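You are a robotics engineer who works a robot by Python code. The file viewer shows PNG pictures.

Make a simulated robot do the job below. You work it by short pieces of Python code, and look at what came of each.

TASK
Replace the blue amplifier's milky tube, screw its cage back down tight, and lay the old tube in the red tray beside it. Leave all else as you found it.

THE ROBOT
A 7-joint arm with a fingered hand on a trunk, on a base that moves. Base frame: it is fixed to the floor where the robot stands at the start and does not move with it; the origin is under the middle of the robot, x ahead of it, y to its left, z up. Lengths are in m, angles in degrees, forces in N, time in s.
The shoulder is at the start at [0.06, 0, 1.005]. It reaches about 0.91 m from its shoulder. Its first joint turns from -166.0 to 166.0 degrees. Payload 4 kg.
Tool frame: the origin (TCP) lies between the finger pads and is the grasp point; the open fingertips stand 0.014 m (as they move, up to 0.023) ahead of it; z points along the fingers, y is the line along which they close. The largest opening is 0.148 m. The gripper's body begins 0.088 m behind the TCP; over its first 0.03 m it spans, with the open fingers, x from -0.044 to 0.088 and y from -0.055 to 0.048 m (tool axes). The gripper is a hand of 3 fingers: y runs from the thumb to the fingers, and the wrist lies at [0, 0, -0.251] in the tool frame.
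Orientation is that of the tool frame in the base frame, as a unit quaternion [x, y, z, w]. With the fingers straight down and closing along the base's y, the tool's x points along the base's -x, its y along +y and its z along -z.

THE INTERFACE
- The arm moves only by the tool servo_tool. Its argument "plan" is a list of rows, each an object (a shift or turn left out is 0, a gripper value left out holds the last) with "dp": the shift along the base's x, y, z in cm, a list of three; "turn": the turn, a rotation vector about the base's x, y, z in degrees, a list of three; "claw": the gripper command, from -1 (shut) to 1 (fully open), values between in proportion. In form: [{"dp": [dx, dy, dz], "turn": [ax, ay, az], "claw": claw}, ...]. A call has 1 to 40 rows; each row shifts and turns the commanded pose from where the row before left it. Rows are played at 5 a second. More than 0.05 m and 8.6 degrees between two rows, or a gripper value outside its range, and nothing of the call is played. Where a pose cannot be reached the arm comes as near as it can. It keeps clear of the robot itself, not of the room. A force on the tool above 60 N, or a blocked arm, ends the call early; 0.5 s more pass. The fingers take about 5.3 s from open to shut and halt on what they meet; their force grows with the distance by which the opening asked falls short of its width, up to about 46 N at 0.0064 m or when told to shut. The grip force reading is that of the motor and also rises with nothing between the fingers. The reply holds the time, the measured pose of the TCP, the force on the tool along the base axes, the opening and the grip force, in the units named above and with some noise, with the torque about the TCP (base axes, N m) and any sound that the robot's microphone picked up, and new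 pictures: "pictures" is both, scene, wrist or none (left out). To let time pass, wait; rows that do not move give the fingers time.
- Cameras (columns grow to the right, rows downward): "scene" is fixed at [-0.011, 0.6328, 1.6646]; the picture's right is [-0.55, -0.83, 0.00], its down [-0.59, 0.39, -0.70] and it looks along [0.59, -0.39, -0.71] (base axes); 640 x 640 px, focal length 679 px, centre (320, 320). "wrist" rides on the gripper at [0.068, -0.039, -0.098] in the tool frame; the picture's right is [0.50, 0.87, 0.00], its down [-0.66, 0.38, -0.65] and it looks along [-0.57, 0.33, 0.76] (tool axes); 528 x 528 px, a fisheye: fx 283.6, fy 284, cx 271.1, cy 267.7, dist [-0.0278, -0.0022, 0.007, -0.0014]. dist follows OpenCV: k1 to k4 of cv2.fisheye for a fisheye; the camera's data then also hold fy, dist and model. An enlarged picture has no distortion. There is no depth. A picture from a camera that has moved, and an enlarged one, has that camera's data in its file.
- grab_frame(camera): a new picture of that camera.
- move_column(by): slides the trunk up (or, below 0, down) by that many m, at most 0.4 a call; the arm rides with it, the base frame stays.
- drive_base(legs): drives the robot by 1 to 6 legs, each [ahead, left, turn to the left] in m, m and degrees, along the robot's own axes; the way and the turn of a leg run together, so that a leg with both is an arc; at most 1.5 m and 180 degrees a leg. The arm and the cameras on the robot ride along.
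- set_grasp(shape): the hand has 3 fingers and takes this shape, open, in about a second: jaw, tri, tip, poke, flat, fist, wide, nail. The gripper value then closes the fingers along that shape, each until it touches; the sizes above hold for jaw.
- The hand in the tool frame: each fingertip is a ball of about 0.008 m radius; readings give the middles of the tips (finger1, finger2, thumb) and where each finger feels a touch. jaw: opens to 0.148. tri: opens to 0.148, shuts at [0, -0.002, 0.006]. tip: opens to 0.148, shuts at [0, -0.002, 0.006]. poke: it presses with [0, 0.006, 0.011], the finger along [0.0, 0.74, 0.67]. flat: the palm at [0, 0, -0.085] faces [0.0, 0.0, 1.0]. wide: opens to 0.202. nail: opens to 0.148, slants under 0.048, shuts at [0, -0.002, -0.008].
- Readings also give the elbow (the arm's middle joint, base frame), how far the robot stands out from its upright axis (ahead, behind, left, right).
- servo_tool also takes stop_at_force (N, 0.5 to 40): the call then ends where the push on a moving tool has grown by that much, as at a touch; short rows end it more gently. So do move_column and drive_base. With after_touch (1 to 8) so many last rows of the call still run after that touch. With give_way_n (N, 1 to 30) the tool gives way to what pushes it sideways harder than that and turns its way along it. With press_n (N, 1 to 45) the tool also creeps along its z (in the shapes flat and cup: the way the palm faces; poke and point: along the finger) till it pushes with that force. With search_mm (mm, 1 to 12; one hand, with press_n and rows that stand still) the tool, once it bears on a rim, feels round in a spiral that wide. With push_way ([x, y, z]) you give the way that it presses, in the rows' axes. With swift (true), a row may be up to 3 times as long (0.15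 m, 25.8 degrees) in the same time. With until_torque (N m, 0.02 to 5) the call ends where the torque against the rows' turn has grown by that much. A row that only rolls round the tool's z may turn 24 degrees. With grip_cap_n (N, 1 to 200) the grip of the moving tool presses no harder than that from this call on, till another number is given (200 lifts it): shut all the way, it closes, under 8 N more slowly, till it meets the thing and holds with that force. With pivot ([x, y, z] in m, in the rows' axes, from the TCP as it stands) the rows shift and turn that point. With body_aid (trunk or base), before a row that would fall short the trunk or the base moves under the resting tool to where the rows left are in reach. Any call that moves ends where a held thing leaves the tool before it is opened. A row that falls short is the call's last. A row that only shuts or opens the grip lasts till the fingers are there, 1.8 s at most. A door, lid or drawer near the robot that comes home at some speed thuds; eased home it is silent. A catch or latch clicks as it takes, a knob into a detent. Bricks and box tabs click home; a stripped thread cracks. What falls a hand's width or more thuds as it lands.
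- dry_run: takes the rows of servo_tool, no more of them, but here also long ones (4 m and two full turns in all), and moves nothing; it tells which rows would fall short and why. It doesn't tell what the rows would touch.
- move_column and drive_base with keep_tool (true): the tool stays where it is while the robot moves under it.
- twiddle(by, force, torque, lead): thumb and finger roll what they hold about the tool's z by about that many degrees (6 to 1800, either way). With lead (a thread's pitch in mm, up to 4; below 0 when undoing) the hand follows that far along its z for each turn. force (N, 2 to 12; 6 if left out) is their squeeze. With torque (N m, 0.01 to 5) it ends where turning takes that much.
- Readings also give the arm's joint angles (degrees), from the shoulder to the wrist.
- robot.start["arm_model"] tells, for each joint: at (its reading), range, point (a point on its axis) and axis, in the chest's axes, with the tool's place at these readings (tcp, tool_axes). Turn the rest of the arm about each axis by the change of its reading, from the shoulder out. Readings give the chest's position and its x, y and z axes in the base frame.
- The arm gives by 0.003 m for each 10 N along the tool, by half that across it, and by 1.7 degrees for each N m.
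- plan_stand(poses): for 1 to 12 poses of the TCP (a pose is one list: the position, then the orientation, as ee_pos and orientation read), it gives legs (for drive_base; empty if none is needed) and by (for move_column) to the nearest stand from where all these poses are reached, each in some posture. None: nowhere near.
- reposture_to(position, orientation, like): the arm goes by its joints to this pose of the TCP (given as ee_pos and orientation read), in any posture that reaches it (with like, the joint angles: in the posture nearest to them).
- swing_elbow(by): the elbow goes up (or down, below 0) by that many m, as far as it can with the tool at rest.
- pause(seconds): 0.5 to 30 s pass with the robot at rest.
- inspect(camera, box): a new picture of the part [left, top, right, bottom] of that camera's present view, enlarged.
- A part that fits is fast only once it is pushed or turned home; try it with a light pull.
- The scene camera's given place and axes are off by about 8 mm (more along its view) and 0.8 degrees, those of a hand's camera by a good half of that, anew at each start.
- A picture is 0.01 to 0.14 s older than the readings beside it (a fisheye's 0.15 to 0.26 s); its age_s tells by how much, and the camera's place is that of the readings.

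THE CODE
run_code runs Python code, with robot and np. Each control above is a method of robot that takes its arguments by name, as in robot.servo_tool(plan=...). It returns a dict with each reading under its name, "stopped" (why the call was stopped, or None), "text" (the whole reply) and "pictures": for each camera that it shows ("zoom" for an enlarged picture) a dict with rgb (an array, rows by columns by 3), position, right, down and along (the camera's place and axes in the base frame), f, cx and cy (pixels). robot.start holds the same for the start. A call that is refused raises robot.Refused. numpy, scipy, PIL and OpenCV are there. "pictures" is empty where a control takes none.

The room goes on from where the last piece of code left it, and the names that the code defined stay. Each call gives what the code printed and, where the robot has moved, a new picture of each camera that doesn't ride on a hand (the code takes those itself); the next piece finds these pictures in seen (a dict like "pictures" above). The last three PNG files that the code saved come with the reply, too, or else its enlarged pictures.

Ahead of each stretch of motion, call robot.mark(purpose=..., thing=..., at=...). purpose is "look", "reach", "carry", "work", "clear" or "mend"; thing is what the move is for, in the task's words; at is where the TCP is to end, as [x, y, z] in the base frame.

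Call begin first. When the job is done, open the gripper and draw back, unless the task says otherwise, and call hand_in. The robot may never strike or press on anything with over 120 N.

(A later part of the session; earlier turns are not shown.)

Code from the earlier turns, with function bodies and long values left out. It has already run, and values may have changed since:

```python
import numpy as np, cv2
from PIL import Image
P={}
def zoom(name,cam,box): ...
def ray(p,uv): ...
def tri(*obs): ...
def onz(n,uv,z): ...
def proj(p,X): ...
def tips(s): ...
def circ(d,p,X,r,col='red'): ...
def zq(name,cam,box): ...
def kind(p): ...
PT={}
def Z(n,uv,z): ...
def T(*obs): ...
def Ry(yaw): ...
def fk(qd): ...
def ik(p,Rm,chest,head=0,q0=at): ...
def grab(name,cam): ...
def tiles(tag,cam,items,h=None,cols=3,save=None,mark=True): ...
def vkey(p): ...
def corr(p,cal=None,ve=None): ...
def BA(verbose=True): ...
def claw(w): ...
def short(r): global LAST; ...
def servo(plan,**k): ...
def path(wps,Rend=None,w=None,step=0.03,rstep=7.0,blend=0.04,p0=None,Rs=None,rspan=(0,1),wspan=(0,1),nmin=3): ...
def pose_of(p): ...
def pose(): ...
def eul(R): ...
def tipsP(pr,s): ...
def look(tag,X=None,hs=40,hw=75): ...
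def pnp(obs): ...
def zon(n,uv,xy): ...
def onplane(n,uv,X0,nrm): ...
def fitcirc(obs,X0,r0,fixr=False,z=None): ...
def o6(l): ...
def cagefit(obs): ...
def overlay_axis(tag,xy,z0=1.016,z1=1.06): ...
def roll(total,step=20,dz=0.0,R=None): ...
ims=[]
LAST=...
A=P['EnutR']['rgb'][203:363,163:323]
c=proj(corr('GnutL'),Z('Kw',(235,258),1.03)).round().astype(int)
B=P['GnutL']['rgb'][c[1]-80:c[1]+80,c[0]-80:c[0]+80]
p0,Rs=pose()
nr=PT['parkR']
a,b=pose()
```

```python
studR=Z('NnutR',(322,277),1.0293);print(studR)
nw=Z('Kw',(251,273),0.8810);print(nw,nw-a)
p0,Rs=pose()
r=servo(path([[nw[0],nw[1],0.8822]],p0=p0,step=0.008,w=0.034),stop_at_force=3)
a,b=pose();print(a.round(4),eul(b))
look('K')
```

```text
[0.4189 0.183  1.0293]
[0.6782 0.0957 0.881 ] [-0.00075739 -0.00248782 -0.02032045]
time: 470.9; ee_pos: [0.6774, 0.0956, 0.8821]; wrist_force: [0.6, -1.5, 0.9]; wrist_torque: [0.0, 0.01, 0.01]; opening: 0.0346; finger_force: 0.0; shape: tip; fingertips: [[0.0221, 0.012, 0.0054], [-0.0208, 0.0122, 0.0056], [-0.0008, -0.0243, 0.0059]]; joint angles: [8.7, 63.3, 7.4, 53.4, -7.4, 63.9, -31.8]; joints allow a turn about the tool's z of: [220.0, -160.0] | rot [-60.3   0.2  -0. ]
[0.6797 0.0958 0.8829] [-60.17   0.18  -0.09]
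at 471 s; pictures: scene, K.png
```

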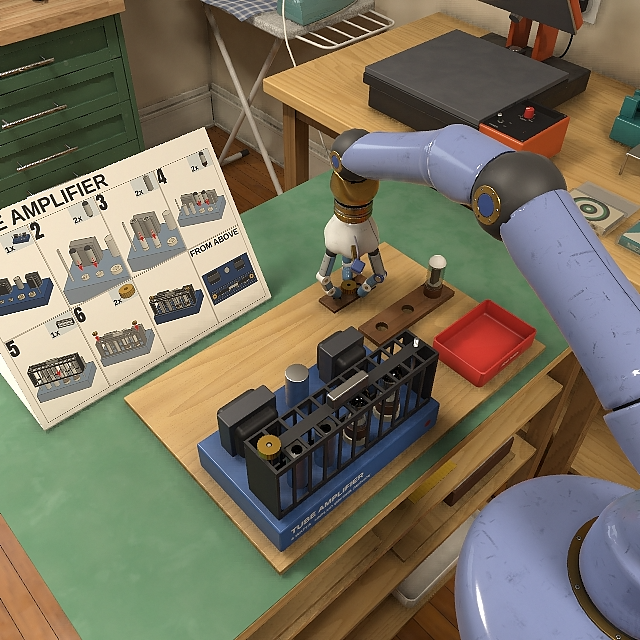

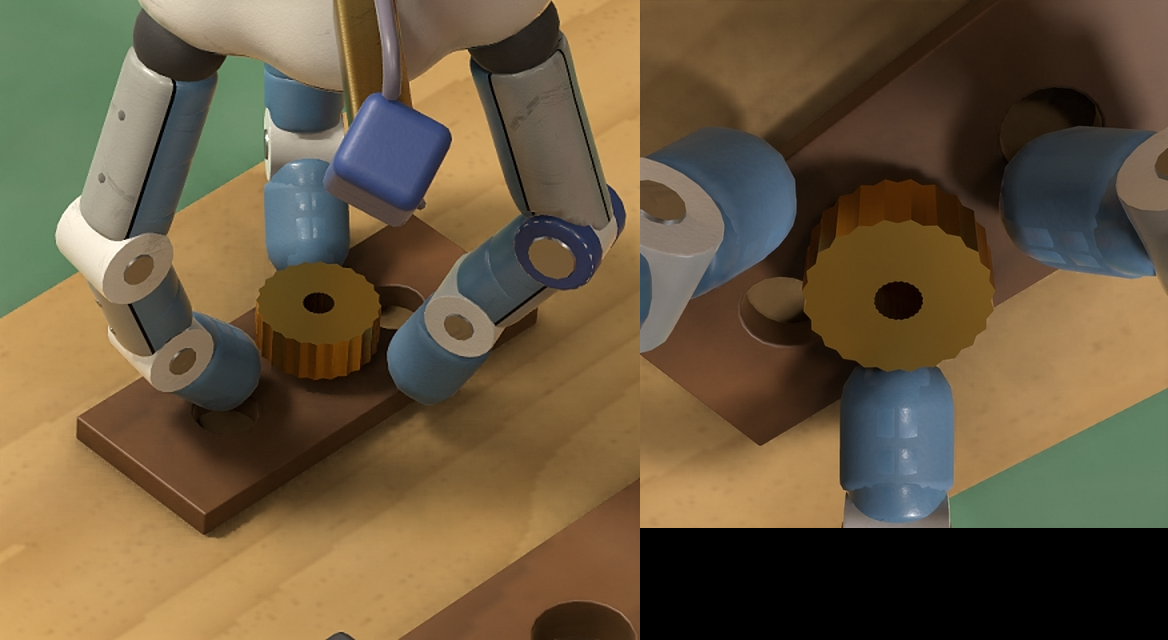

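```python
r=servo([{'claw':-1,'dp':[0,0,-0.05]},{},{}],grip_cap_n=12)
if 0.018<r['opening']<0.028:
    p0,Rs=pose();n=studR
    robot.mark(purpose='carry',thing="the cage's right thumb nut",at=[float(n[0]),float(n[1]),1.036])
    r=servo(path([[p0[0],p0[1],0.98],[p0[0]-0.05,p0[1]+0.015,1.06],[n[0],n[1],1.085],[n[0],n[1],1.050]],Ry(60),p0=p0,Rs=Ry(-60),step=0.03,rstep=8,rspan=(0.07,0.93),blend=0.035))
a,b=pose();print(a.round(4),eul(b))
look('K',hs=27,hw=55);overlay_axis('K',studR)
```

```text
time: 473.0; ee_pos: [0.6774, 0.0956, 0.8817]; wrist_force: [0.3, -0.1, 0.8]; mean force: [0.1, -0.08, -0.38]; wrist_torque: [0.0, 0.0, -0.01]; opening: 0.0239; finger_force: 8.3; shape: tip; fingertips: [[0.0168, 0.0086, 0.0046], [-0.0153, 0.0083, 0.005], [0.0, -0.0179, 0.0045]]; touch: [[0.011, 0.0057, 0.0055], [-0.0098, 0.0064, 0.0049], [0.0016, -0.0132, 0.0048]]; joint angles: [8.7, 63.3, 7.4, 53.4, -7.5, 63.9, -31.8]; joints allow a turn about the tool's z of: [230.0, -160.0] | rot [-60.3   0.2  -0. ]
time: 477.4; ee_pos: [0.4166, 0.183, 1.0499]; wrist_force: [-0.4, 0.4, -0.8]; wrist_torque: [0.01, -0.02, 0.0]; opening: 0.0239; finger_force: 11.7; shape: tip; fingertips: [[0.0145, 0.0092, 0.0053], [-0.0145, 0.0092, 0.0051], [0.0, -0.0179, 0.0045]]; touch: [[0.0108, 0.0067, 0.0048], [-0.0102, 0.0069, 0.0046], [0.0023, -0.0123, 0.0048]]; joint angles: [29.9, 7.4, 36.8, 119.0, -5.5, 55.2, -139.8]; joints allow a turn about the tool's z of: [310.0, -30.0] | rot [59.6 -0.1 -0.1]
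[0.4183 0.1831 1.0497] [ 5.954e+01 -1.000e-02 -8.000e-02]
at 477 s; pictures: scene, K.png
```

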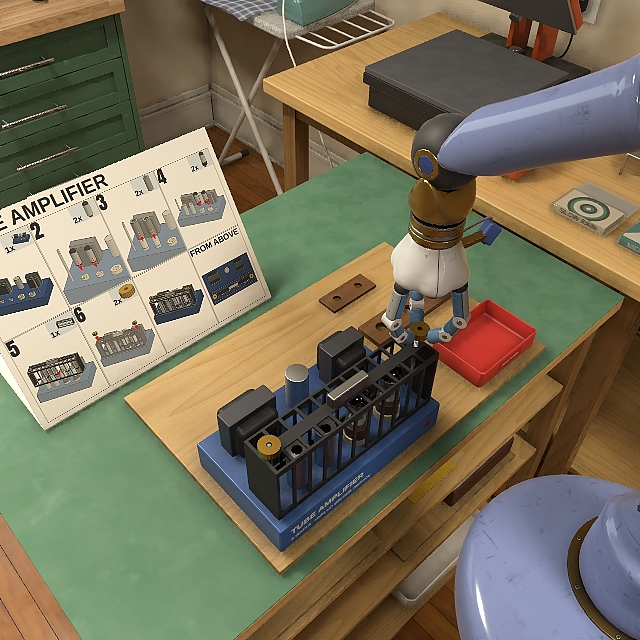

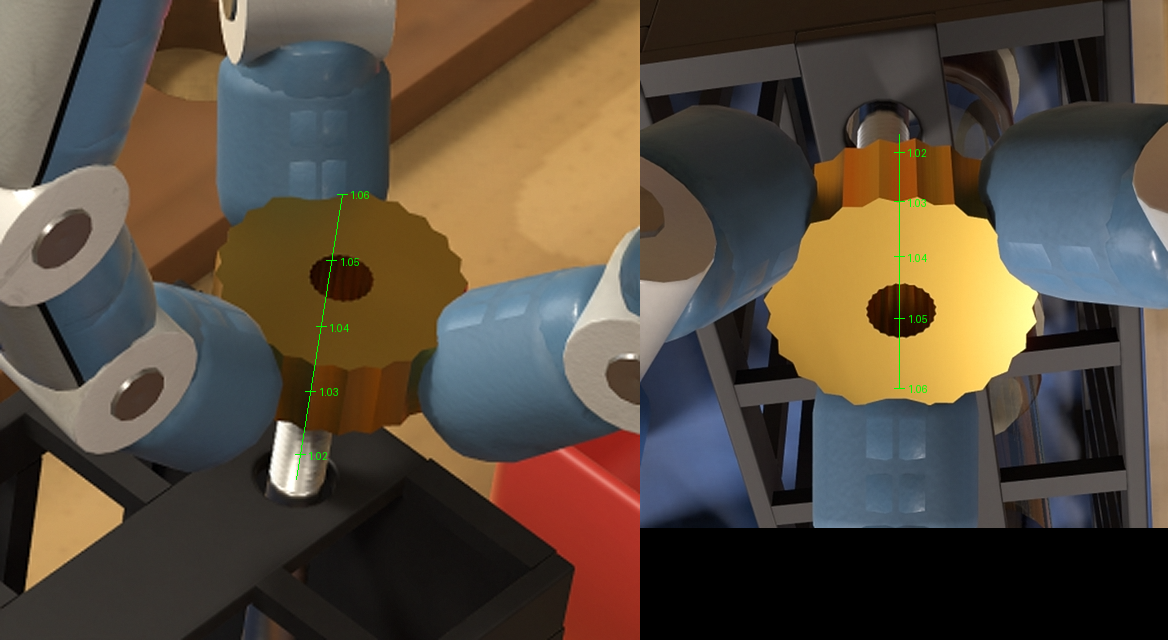

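```python
r=servo([{'dp':[0.095,0.0,-0.12]}]*2,stop_at_force=3)
a,b=pose();print(a.round(4),eul(b))
look('K',hs=27,hw=55);overlay_axis('K',studR)
```

```text
time: 478.2; ee_pos: [0.4188, 0.1811, 1.048]; wrist_force: [-0.2, -0.4, -0.7]; wrist_torque: [0.05, 0.0, 0.01]; opening: 0.024; finger_force: 12.2; shape: tip; fingertips: [[0.0145, 0.0092, 0.0053], [-0.0145, 0.0092, 0.0051], [0.0, -0.0179, 0.0045]]; touch: [[0.0108, 0.0069, 0.0049], [-0.0093, 0.0072, 0.0051], [0.0028, -0.0117, 0.0051]]; joint angles: [29.7, 8.1, 36.7, 118.7, -6.0, 54.9, -139.4]; joints allow a turn about the tool's z of: [310.0, -30.0] | rot [59.6 -0.1 -0.1]
[0.4193 0.1829 1.0475] [ 5.952e+01  2.000e-02 -5.000e-02]
at 478 s; pictures: scene, K.png
```

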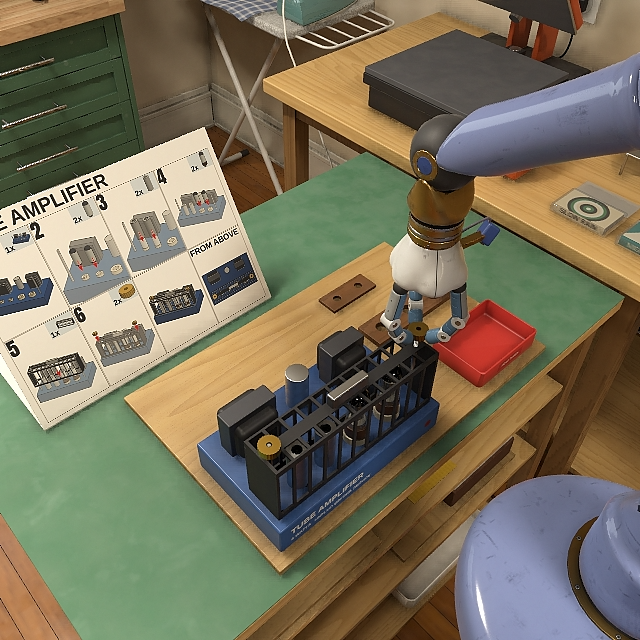

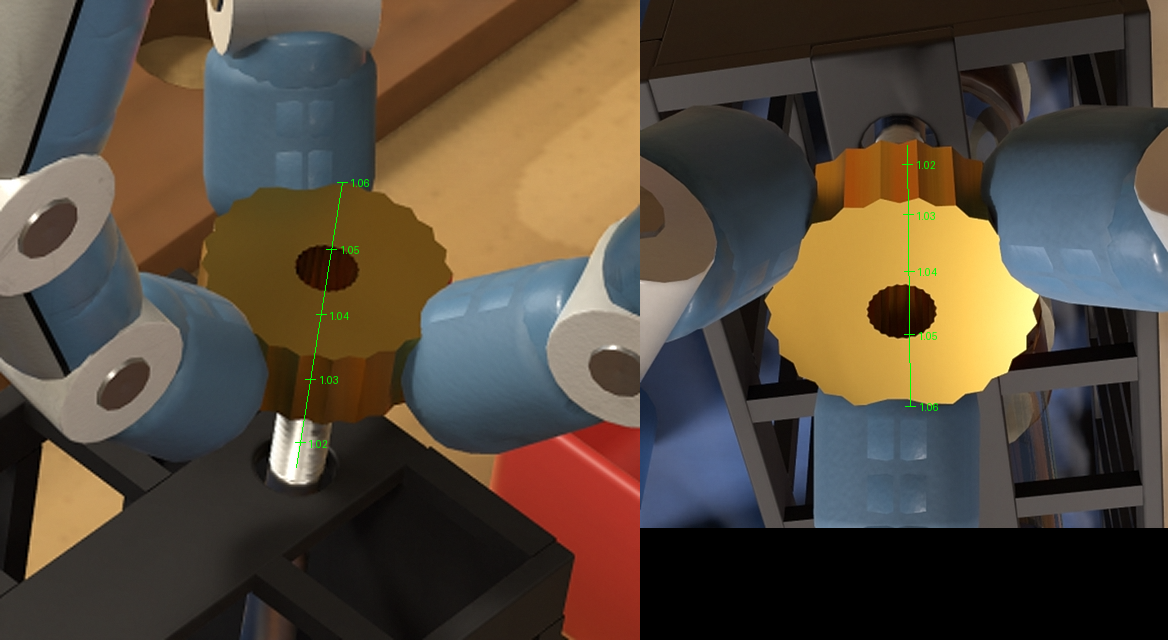

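```python
r=servo([{'dp':[0,0,-0.12]}]*14,stop_at_force=3)
a,b=pose();print(a.round(4),eul(b))
look('K',PT['nutR'],hs=27,hw=55);overlay_axis('K',studR)
```

```text
time: 480.9; ee_pos: [0.4193, 0.1828, 1.0365]; wrist_force: [-1.7, 0.2, -1.4]; wrist_torque: [0.0, 0.05, -0.04]; opening: 0.0229; finger_force: 12.2; shape: tip; fingertips: [[0.0158, 0.01, 0.0051], [-0.0145, 0.0092, 0.0051], [0.0003, -0.0167, 0.0045]]; touch: [[0.011, 0.008, 0.0052], [-0.0089, 0.0077, 0.0047], [0.0024, -0.0116, 0.0061]]; joint angles: [29.2, 9.3, 36.4, 119.7, -7.0, 52.9, -138.4]; joints allow a turn about the tool's z of: [320.0, -90.0]; stopped in row 11: the force on the tool changed by as much as was asked; the commanded pose now lies on the row's line, as far along as the tool got | rot [59.6 -0.1 -0.1]
[0.4204 0.1827 1.0347] [ 5.967e+01 -1.000e-02  1.000e-02]
at 481 s; pictures: scene, K.png
```

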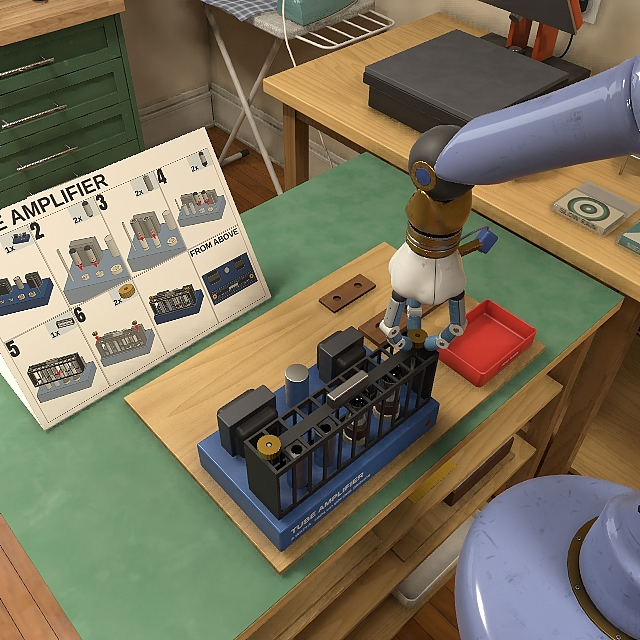

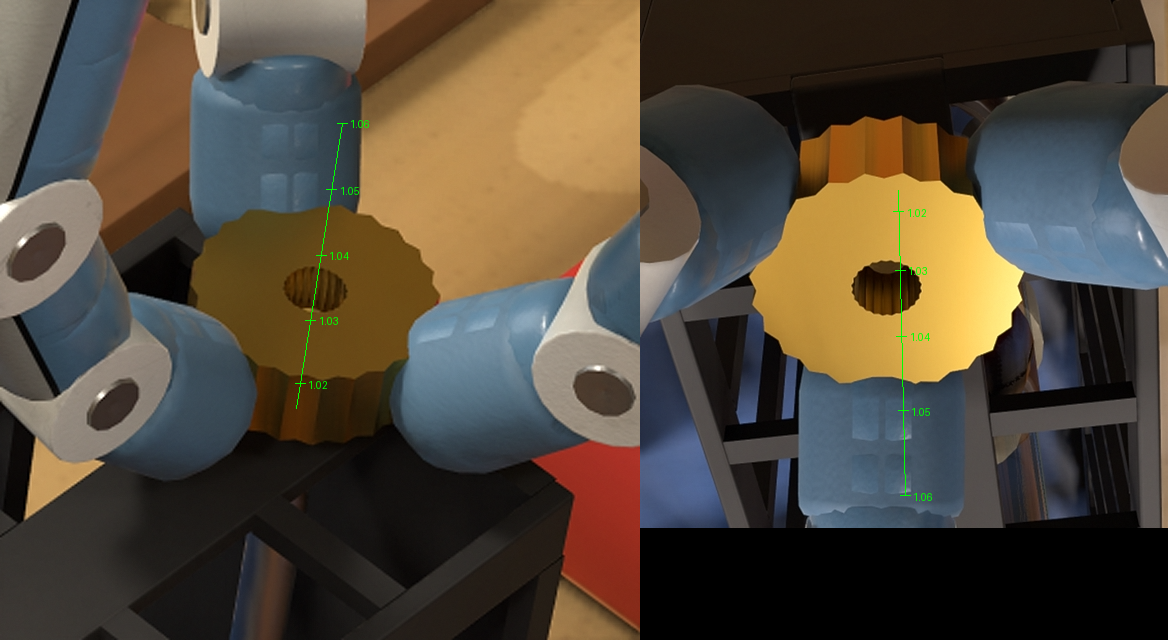

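```python
robot.mark(purpose='work',thing="the cage's right thumb nut",at=[float(studR[0]),float(studR[1]),1.032])
def stroke(tq=0.2,dz=-0.06):
    st=[-10]+[-20]*13+[-10]
    return robot.servo_tool(plan=[{'turn':[0,0,s],'dp':[0,0,dz*s/-280]} for s in st],until_torque=tq)
def back(deg=280,cap=20):
    n=int(deg/20)-1
    return robot.servo_tool(plan=[{'claw':claw(0.034)}]+[{'turn':[0,0,s]} for s in [10]+[20]*n+[10]]+[{'claw':-1},{}],grip_cap_n=cap)
def brief(r):
    global LAST;LAST=r
    print(r['time'],r['ee_pos'],'F',r['wrist_force'],'T',r['wrist_torque'],r['opening'],r['finger_force'],r['joint angles'][6],r['stopped'],r.get('heard'));return r
for i in range(2):
    r=brief(stroke())
    if r['stopped']: break
    r=brief(back())
    if r['stopped']: break
look('K',PT['nutR'],hs=27,hw=55);overlay_axis('K',studR)
```

```text
484.3 [0.4188, 0.1828, 1.0362] F [-0.3, -0.9, -4.9] T [-0.02, 0.01, 0.01] 0.0233 11.8 135.4 None None
490.8 [0.4208, 0.182, 1.0357] F [2.3, -0.4, 0.2] T [-0.04, 0.02, 0.0] 0.0186 19.9 -140.1 None None
494.2 [0.4177, 0.1838, 1.0347] F [-5.3, 3.9, 0.1] T [0.02, 0.01, 0.03] 0.0179 20.0 134.8 None None
500.8 [0.4196, 0.1818, 1.0363] F [-1.7, -1.0, -0.7] T [-0.02, 0.02, 0.0] 0.0197 14.1 -141.5 None None
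at 501 s; pictures: scene, K.png
```

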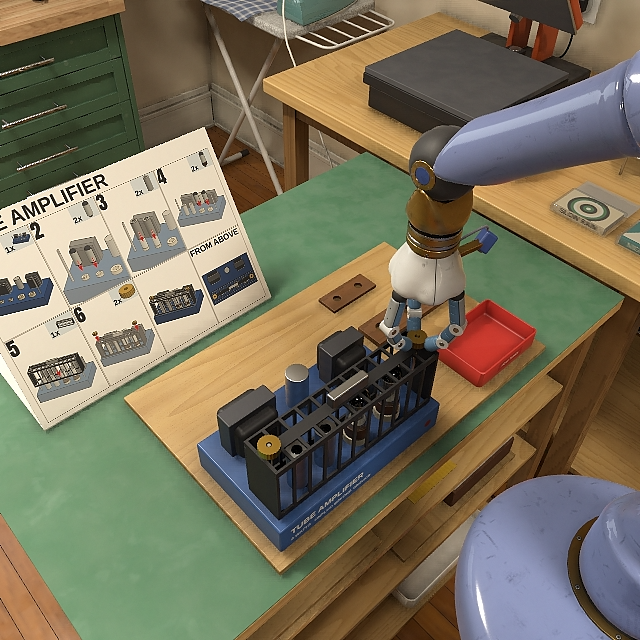

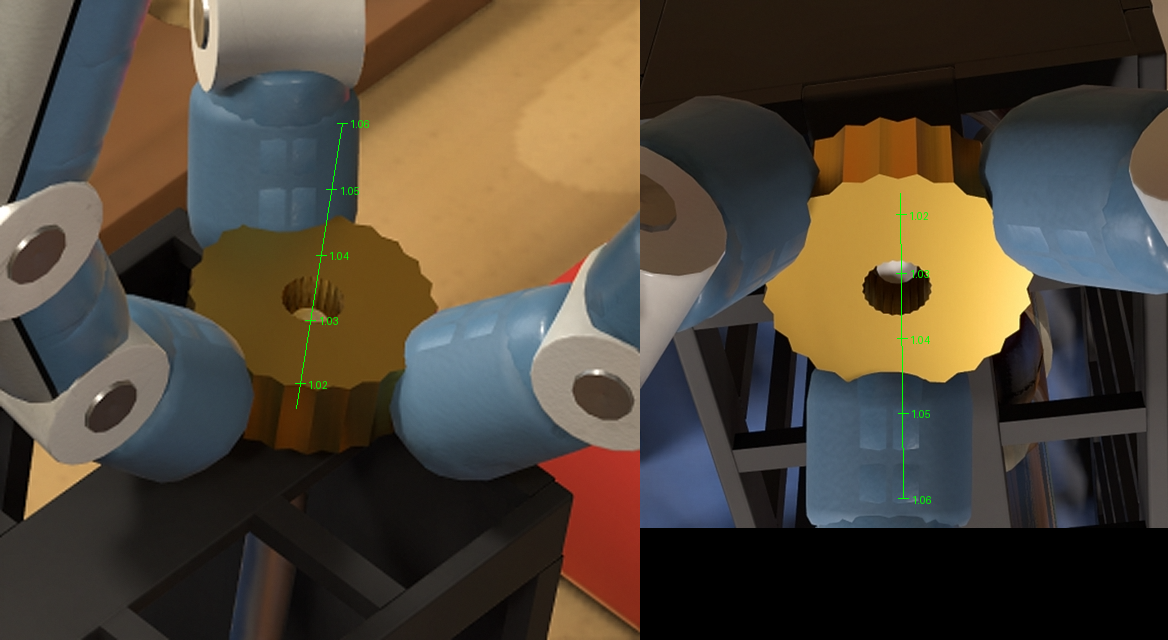

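```python
for i in range(3):
    r=brief(stroke(dz=-0.09))
    if r['stopped']: break
    r=brief(back(cap=20 if i<2 else 40))
    if r['stopped']: break
look('K',PT['nutR'],hs=27,hw=55);overlay_axis('K',studR)
```

```text
504.3 [0.4187, 0.1822, 1.0354] F [-2.6, -2.4, -1.0] T [-0.04, 0.0, 0.05] 0.0197 20.4 134.3 None None
510.3 [0.4201, 0.1808, 1.0355] F [-0.5, -2.8, -0.4] T [-0.01, 0.01, 0.0] 0.0191 20.1 -140.7 None None
513.8 [0.4196, 0.183, 1.0341] F [0.6, -0.4, 0.6] T [0.01, -0.01, 0.02] 0.0203 13.8 134.0 None None
519.7 [0.4195, 0.1834, 1.0332] F [0.7, 0.2, 0.1] T [-0.04, 0.04, 0.03] 0.0203 14.1 -141.4 None None
523.2 [0.4217, 0.182, 1.0325] F [0.5, 0.4, 0.1] T [0.02, 0.0, 0.01] 0.0192 19.8 133.1 None None
530.0 [0.4197, 0.1822, 1.0318] F [-2.3, 2.5, -4.6] T [-0.01, 0.06, -0.05] 0.0248 40.0 -141.0 None None
at 530 s; pictures: scene, K.png
```

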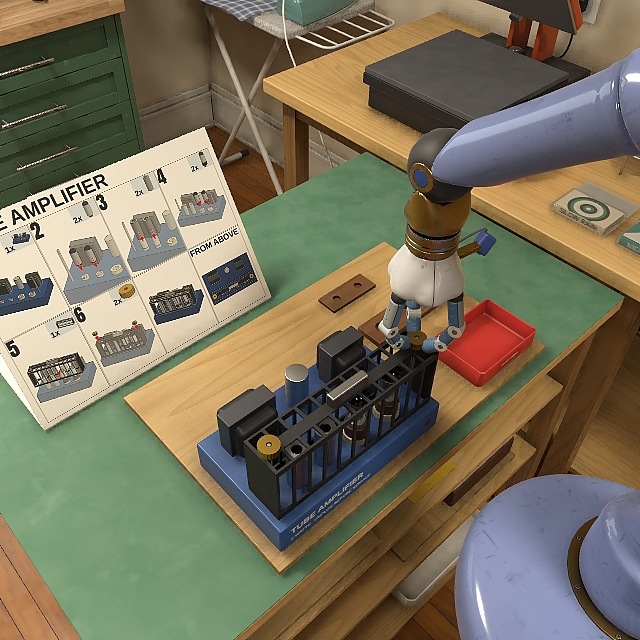

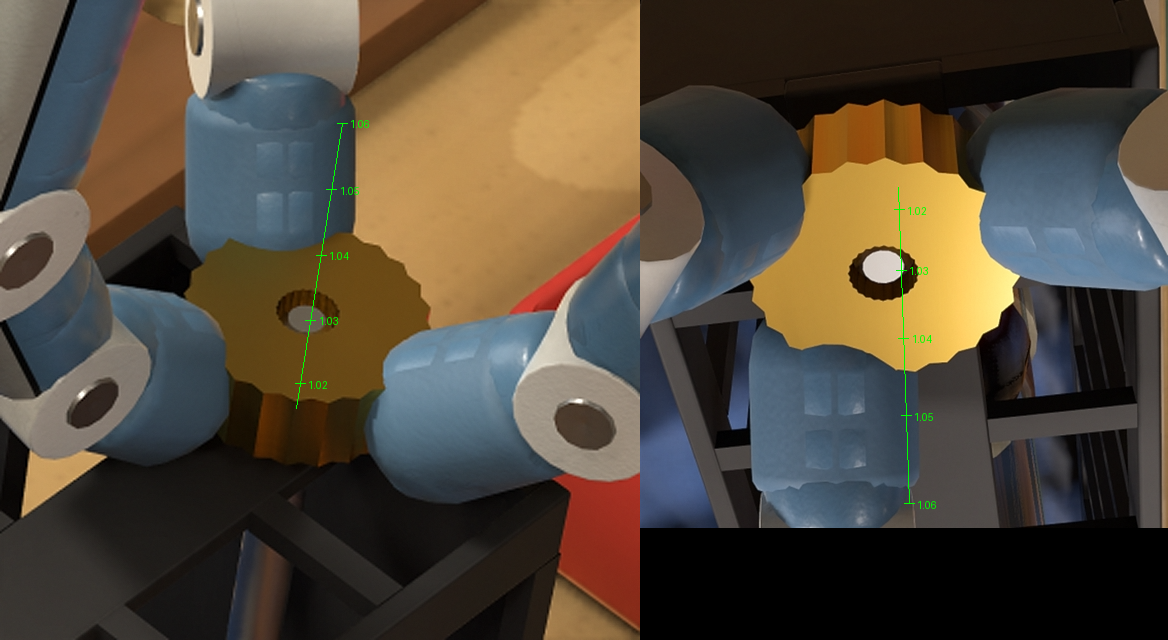

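```python
r=servo([{'turn':[0,0,-10],'dp':[-0.008,0.008,-0.012]}]*7+[{'turn':[0,0,-4]}]*33,until_torque=0.33)
a,b=pose();print(a.round(4),eul(b))
look('K',PT['nutR'],hs=27,hw=55)
```

```text
time: 531.8; ee_pos: [0.4225, 0.1801, 1.0389]; wrist_force: [2.9, -6.0, 10.1]; wrist_torque: [0.1, 0.01, 0.1]; opening: 0.0; finger_force: 40.1; shape: tip; fingertips: [[0.0098, -0.0163, 0.0021], [0.0155, 0.0071, -0.0046], [-0.0001, 0.0061, -0.0008]]; touch: [[0.011, -0.0099, 0.0068], -, -]; joint angles: [14.4, 8.0, 19.8, 119.6, -3.4, 52.1, -93.7]; joints allow a turn about the tool's z of: [270.0, -80.0]; stopped in row 6: the held thing left the tool; the commanded pose is now the measured one | rot [11.  -0.8  0.2]
[0.422  0.1801 1.0373] [11.11 -0.68  0.14]
at 532 s; pictures: scene, K.png
```

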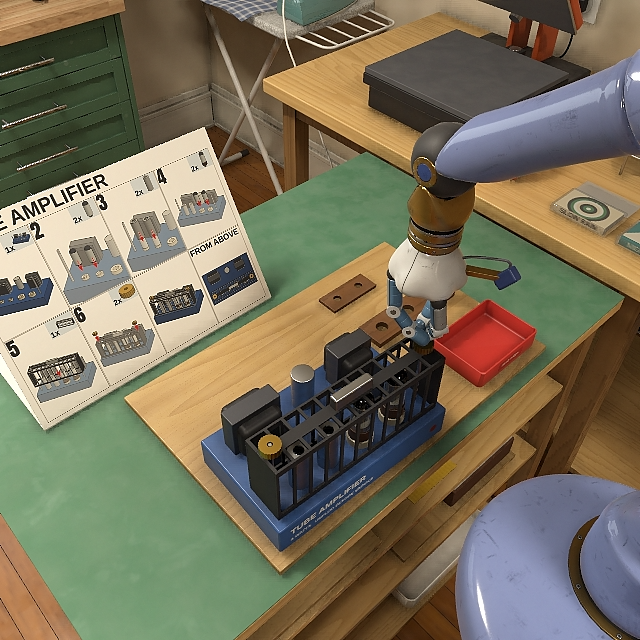

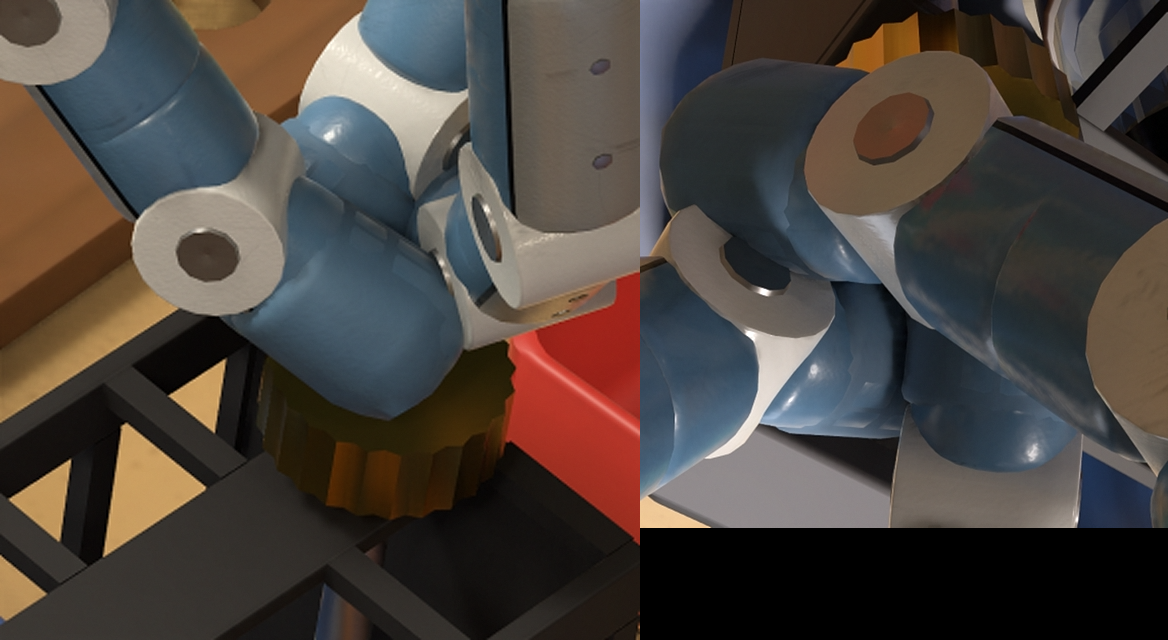

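```python
robot.mark(purpose='mend',thing="the cage's right thumb nut",at=[0.415,0.18,1.055])
r=servo([{'dp':[0,0,0.5]},{'dp':[0,0,0.7],'turn':[0,0.3,0]},{'dp':[-0.3,0,0.4],'turn':[0,0.3,0],'claw':claw(0.042)},{'dp':[-0.3,0,0]}]+[{}]*6,grip_cap_n=22)
a,b=pose();print(a.round(4),eul(b))
look('K',PT['nutR']-[0.01,0,0],hs=40,hw=70)
zoom('O2','scene',[190,290,460,560]);
```

```text
time: 534.5; ee_pos: [0.4148, 0.1814, 1.0498]; wrist_force: [0.1, 0.5, -0.5]; mean force: [-0.15, 0.04, 0.16]; wrist_torque: [0.0, -0.02, 0.0]; opening: 0.0415; finger_force: 0.1; shape: tip; fingertips: [[0.0246, 0.0146, 0.0066], [-0.0247, 0.0142, 0.0061], [0.0005, -0.0281, 0.0061]]; joint angles: [14.4, 6.2, 20.0, 119.6, -2.6, 54.7, -94.0]; joints allow a turn about the tool's z of: [270.0, -80.0] | rot [11.1  0.  -0. ]
[0.4141 0.1827 1.0482] [11.04 -0.04 -0.02]
at 534 s; pictures: scene, K.png, O2.png
```

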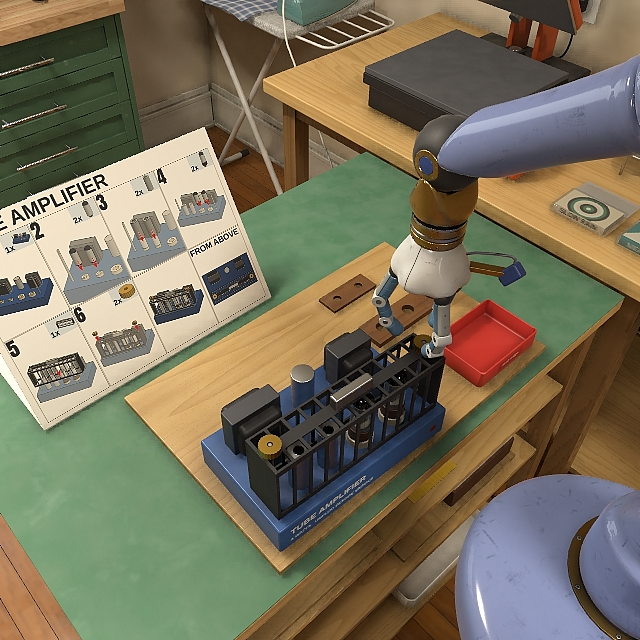

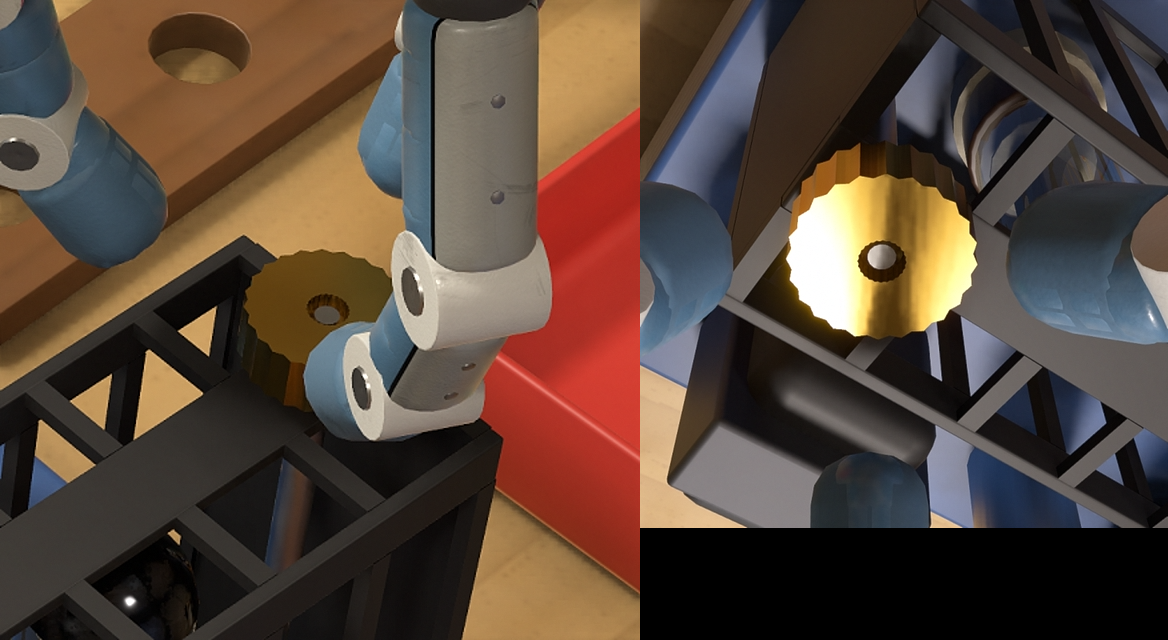

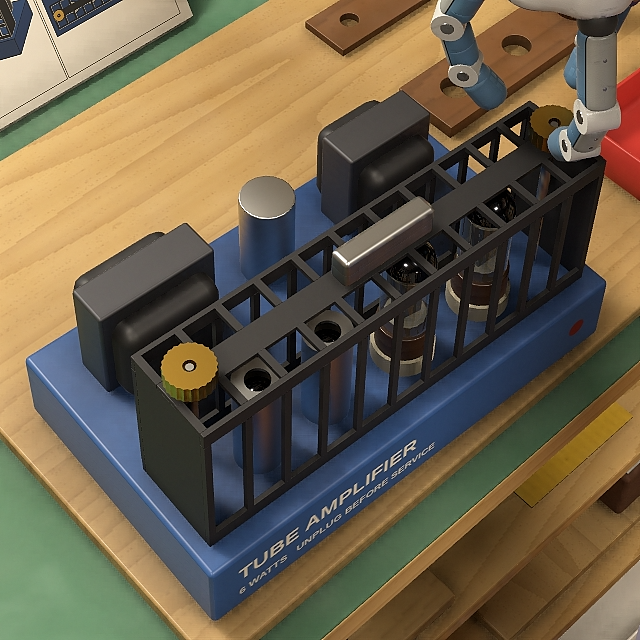

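```python
nr=Z('Ks',(328,310),1.0303);nw=Z('Kw',(242,261),1.0303);print(nr,nw);PT['nutR2']=nr
p0,Rs=pose();t=(nr+nw)/2
robot.mark(purpose='mend',thing="the cage's right thumb nut",at=[float(t[0]),float(t[1]),1.031])
r=servo(path([[nw[0],nw[1],1.044],[nw[0],nw[1],1.0318]],p0=p0,step=0.006,w=0.034,wspan=(0.5,1),blend=0.003),stop_at_force=3)
a,b=pose();print(a.round(4),eul(b))
look('K')
```

```text
[0.4089 0.1802 1.0303] [0.4081 0.1785 1.0303]
time: 536.0; ee_pos: [0.4085, 0.178, 1.0338]; wrist_force: [0.5, 0.0, -0.4]; wrist_torque: [-0.05, 0.02, 0.01]; opening: 0.034; finger_force: 0.1; shape: tip; fingertips: [[0.0219, 0.0133, 0.0059], [-0.0216, 0.0129, 0.0068], [-0.0007, -0.0252, 0.0056]]; joint angles: [14.7, 6.6, 19.7, 122.2, -2.8, 51.6, -94.4]; joints allow a turn about the tool's z of: [270.0, -80.0] | rot [11.3  0.  -0. ]
[0.4084 0.1797 1.0323] [11.1   0.05  0.04]
at 536 s; pictures: scene, K.png
```

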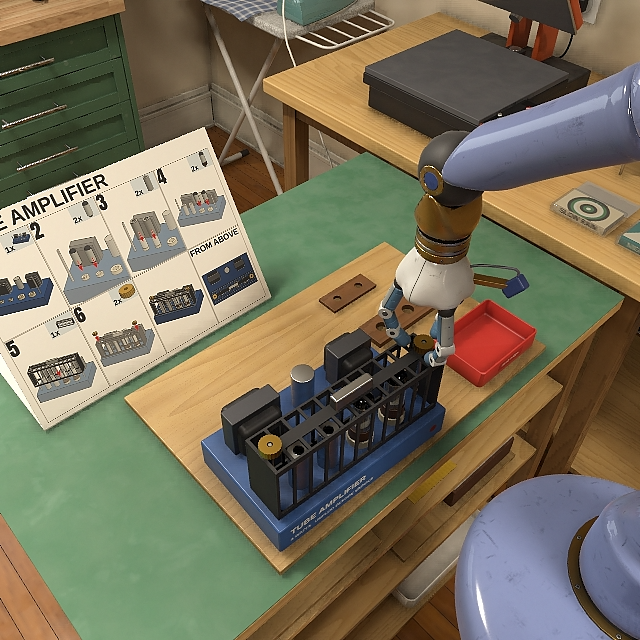

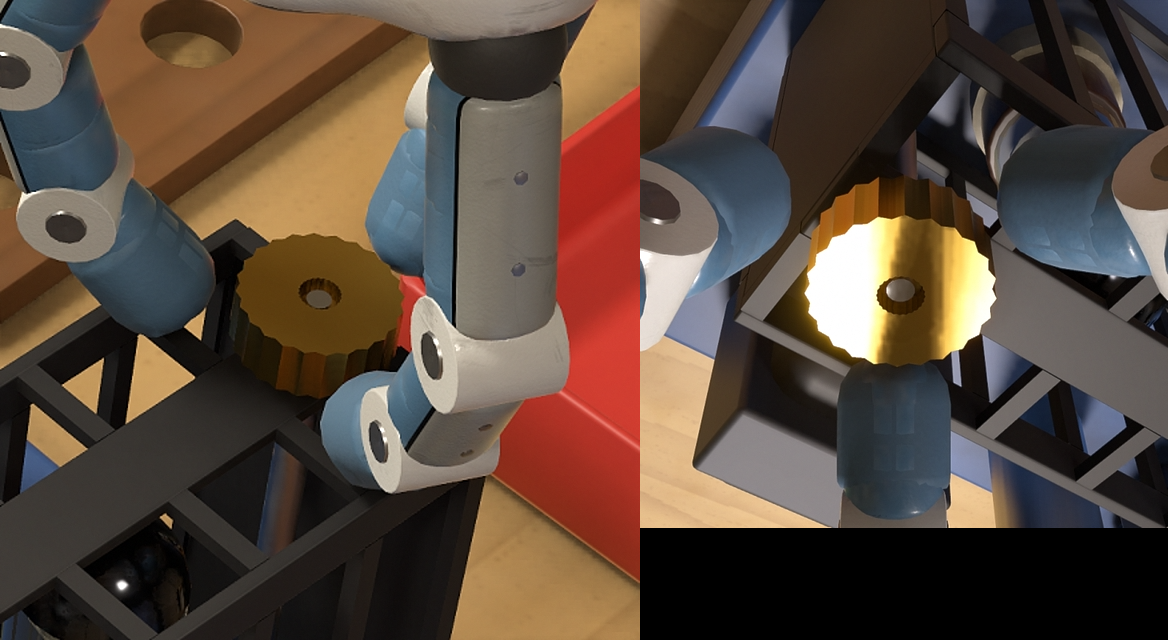

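```python
r=servo([{'dp':[-0.05,0.06,-0.15],'claw':claw(0.028)},{'claw':-1},{},{}],grip_cap_n=24)
a,b=pose();print(a.round(4),eul(b))
look('K',PT['nutR2'],hs=27,hw=55)
```

```text
time: 537.5; ee_pos: [0.4078, 0.1791, 1.0316]; wrist_force: [-1.2, -1.2, 0.3]; mean force: [-0.39, -0.29, 0.02]; wrist_torque: [0.02, -0.01, 0.0]; opening: 0.0229; finger_force: 24.1; shape: tip; fingertips: [[0.0153, 0.0068, 0.0049], [-0.0154, 0.0083, 0.0049], [0.0001, -0.0165, 0.0057]]; touch: [[0.0102, 0.0063, 0.0046], [-0.0111, 0.0069, 0.0059], [-0.0007, -0.0116, 0.0052]]; joint angles: [14.6, 6.7, 19.7, 122.6, -2.8, 51.1, -94.3]; joints allow a turn about the tool's z of: [270.0, -80.0] | rot [11.1  0.  -0. ]
[0.4081 0.1794 1.0301] [11.06 -0.07  0.09]
at 538 s; pictures: scene, K.png
```

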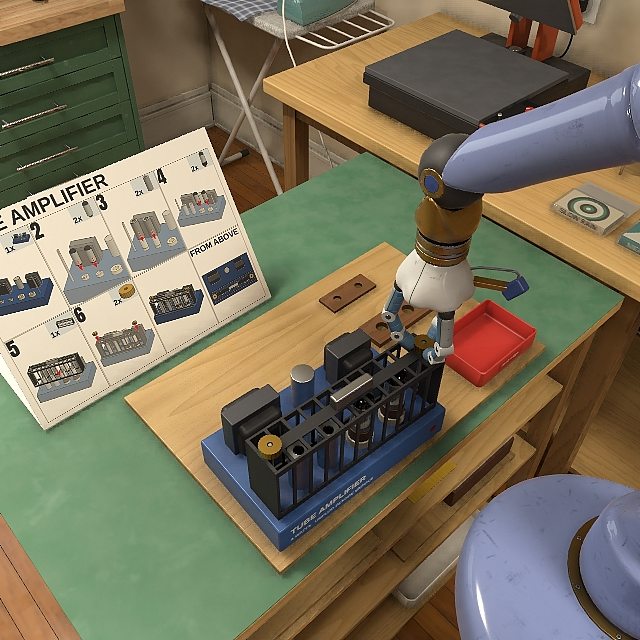

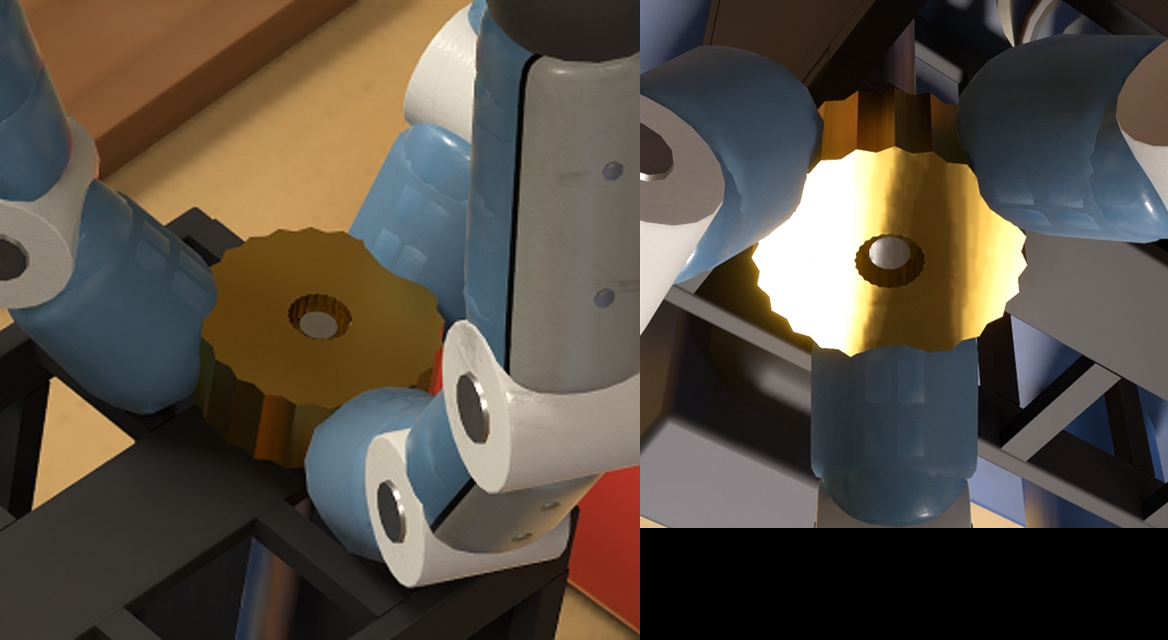

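```python
robot.mark(purpose='work',thing="the cage's right thumb nut",at=[0.408,0.1795,1.030])
r=servo([{'turn':[0,0,-5]}]+[{'turn':[0,0,-10]}]*11+[{'turn':[0,0,-5]}],until_torque=0.25)
a,b=pose();print(a.round(4),eul(b))
look('K',PT['nutR2'],hs=27,hw=55)
```

```text
time: 540.6; ee_pos: [0.4076, 0.1798, 1.0312]; wrist_force: [-1.3, 4.0, 0.4]; wrist_torque: [0.03, 0.03, 0.05]; opening: 0.0229; finger_force: 23.9; shape: tip; fingertips: [[0.0139, 0.0082, 0.0042], [-0.0161, 0.0083, 0.0051], [0.0001, -0.0165, 0.0057]]; touch: [[0.0106, 0.0077, 0.0052], [-0.0121, 0.0063, 0.0051], [-0.001, -0.0121, 0.0053]]; joint angles: [5.1, 6.5, 9.7, 122.5, -1.3, 51.0, 24.6]; joints allow a turn about the tool's z of: [150.0, -200.0] | rot [-1.092e+02  1.000e-01  1.000e-01]
[0.4087 0.1813 1.0292] [-109.16   -0.      0.11]
at 541 s; pictures: scene, K.png
```

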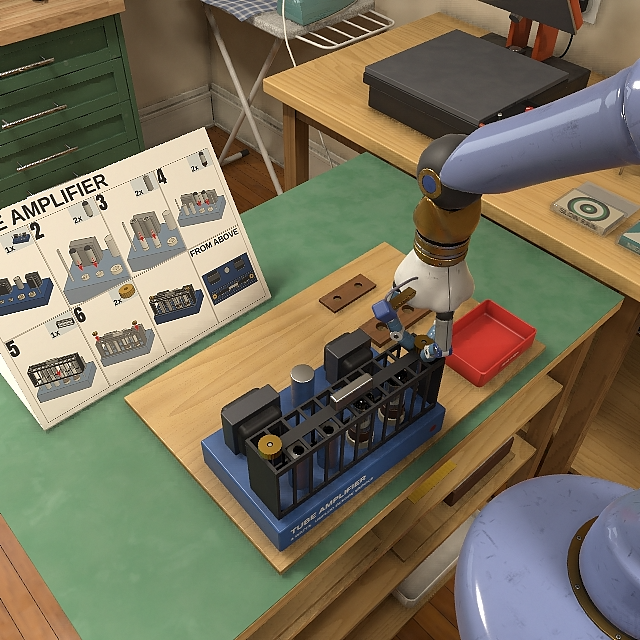

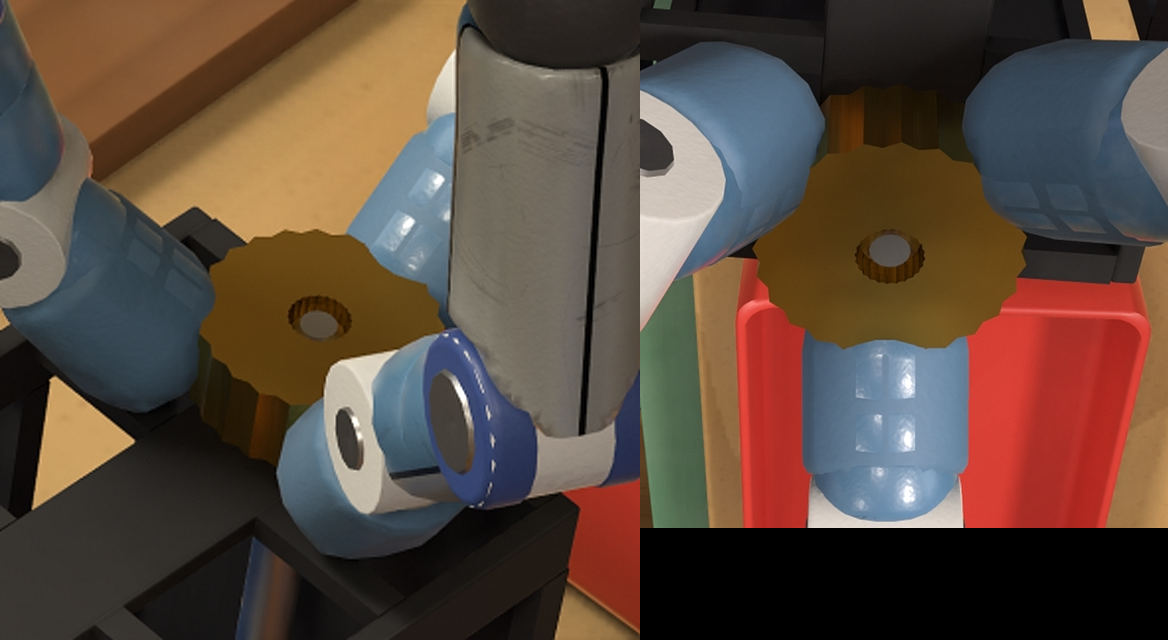

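```python
r=servo([{'turn':[0,0,-3.5],'dp':[-0.005,0.015,0]}]*4+[{'turn':[0,0,-3.5]}]*30,until_torque=0.27)
a,b=pose();print(a.round(4),eul(b))
look('K',PT['nutR2'],hs=27,hw=55)
tiles('G','wrist',[('nutR',PT['nutR2'])],h=32,mark=False)
```

```text
time: 550.3; ee_pos: [0.4118, 0.1809, 1.0329]; wrist_force: [12.7, 5.9, 2.8]; wrist_torque: [0.13, 0.0, 0.15]; opening: 0.0215; finger_force: 24.1; shape: tip; fingertips: [[0.0163, 0.0017, 0.0043], [-0.0099, -0.0099, -0.0041], [0.0, -0.0134, 0.0032]]; touch: [[0.0118, 0.0014, 0.0041], -, [-0.0018, -0.0097, 0.0017]]; joint angles: [-3.9, 6.4, 0.4, 122.1, 0.0, 51.0, 142.1]; joints allow a turn about the tool's z of: [30.0, -320.0] | rot [132.2  -0.4  -0. ]
[0.4129 0.1825 1.0324] [ 1.3233e+02 -3.1000e-01  4.0000e-02]
GnutR [262. 265.]
at 550 s; pictures: scene, K.png, G.png
```

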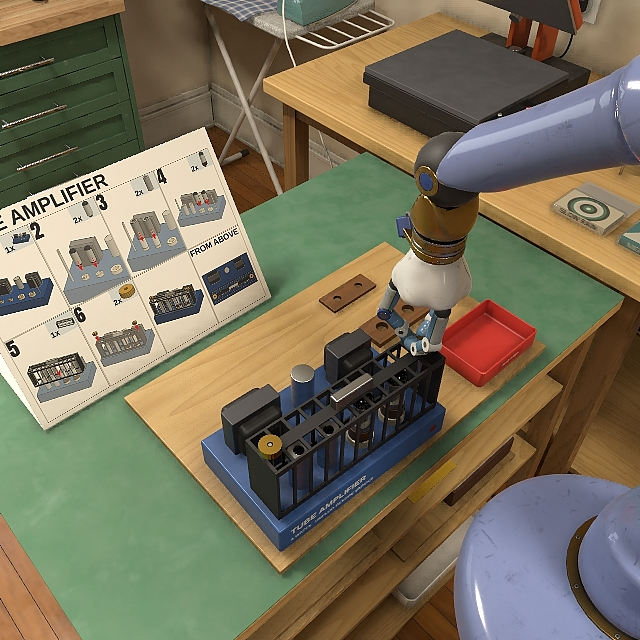

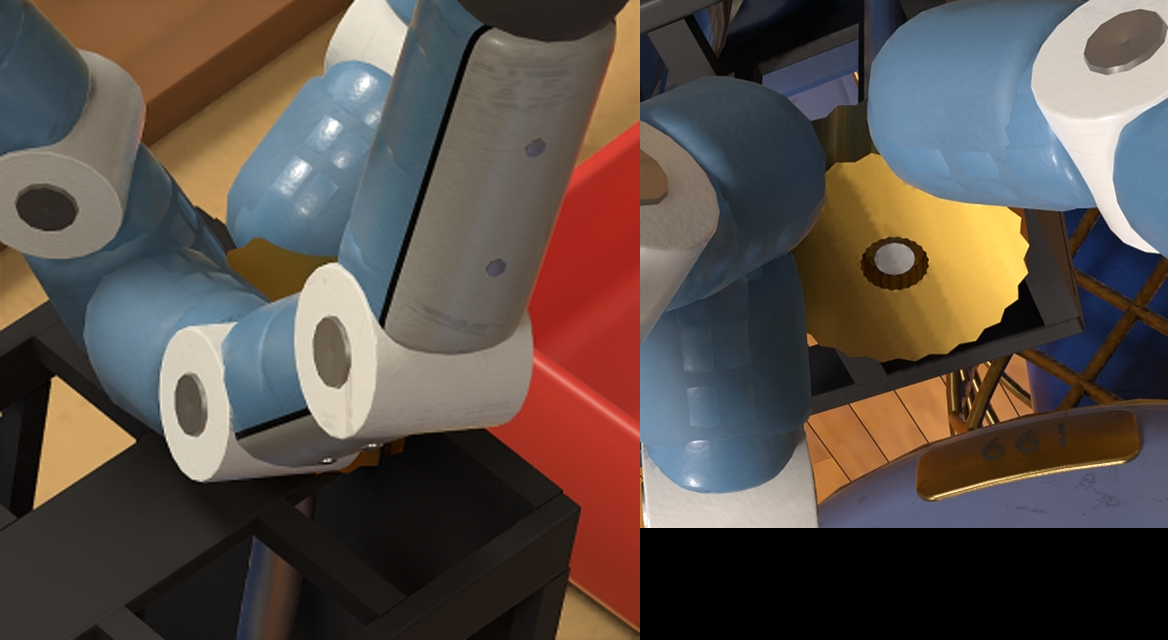

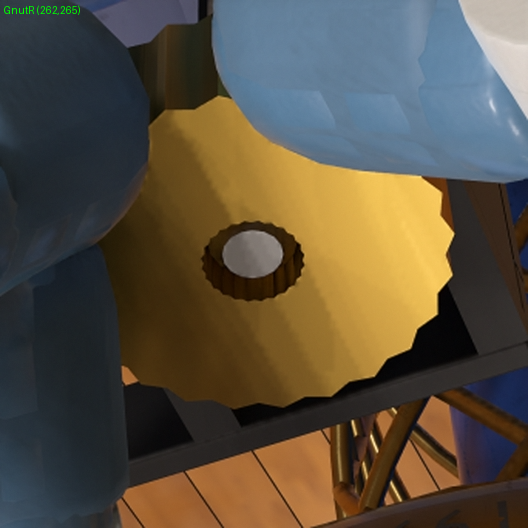

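```python
robot.mark(purpose='mend',thing="the cage's right thumb nut",at=[0.408,0.18,1.032])
r=servo([{'claw':claw(0.040),'dp':[0,0,0.15]},{},{},{}])
a,b=pose();print(a.round(4),eul(b))
look('K',PT['nutR2'],hs=27,hw=55)
tiles('G','wrist',[('nutR',PT['nutR2'])],h=32,mark=False)
```

```text
time: 551.6; ee_pos: [0.4074, 0.1792, 1.0339]; wrist_force: [-0.1, 0.0, -0.6]; mean force: [2.0, 1.04, 0.76]; wrist_torque: [0.01, -0.01, -0.02]; opening: 0.0431; finger_force: 0.1; shape: tip; fingertips: [[0.025, 0.0133, 0.006], [-0.0281, 0.0171, 0.0057], [0.0003, -0.0287, 0.0059]]; joint angles: [-3.9, 6.2, 0.3, 122.4, -0.3, 51.4, 142.3]; joints allow a turn about the tool's z of: [30.0, -320.0] | rot [132.1  -0.   -0.3]
[0.4088 0.1795 1.0326] [ 1.3208e+02 -4.0000e-02 -1.5000e-01]
GnutR [263. 268.]
at 552 s; pictures: scene, K.png, G.png
```

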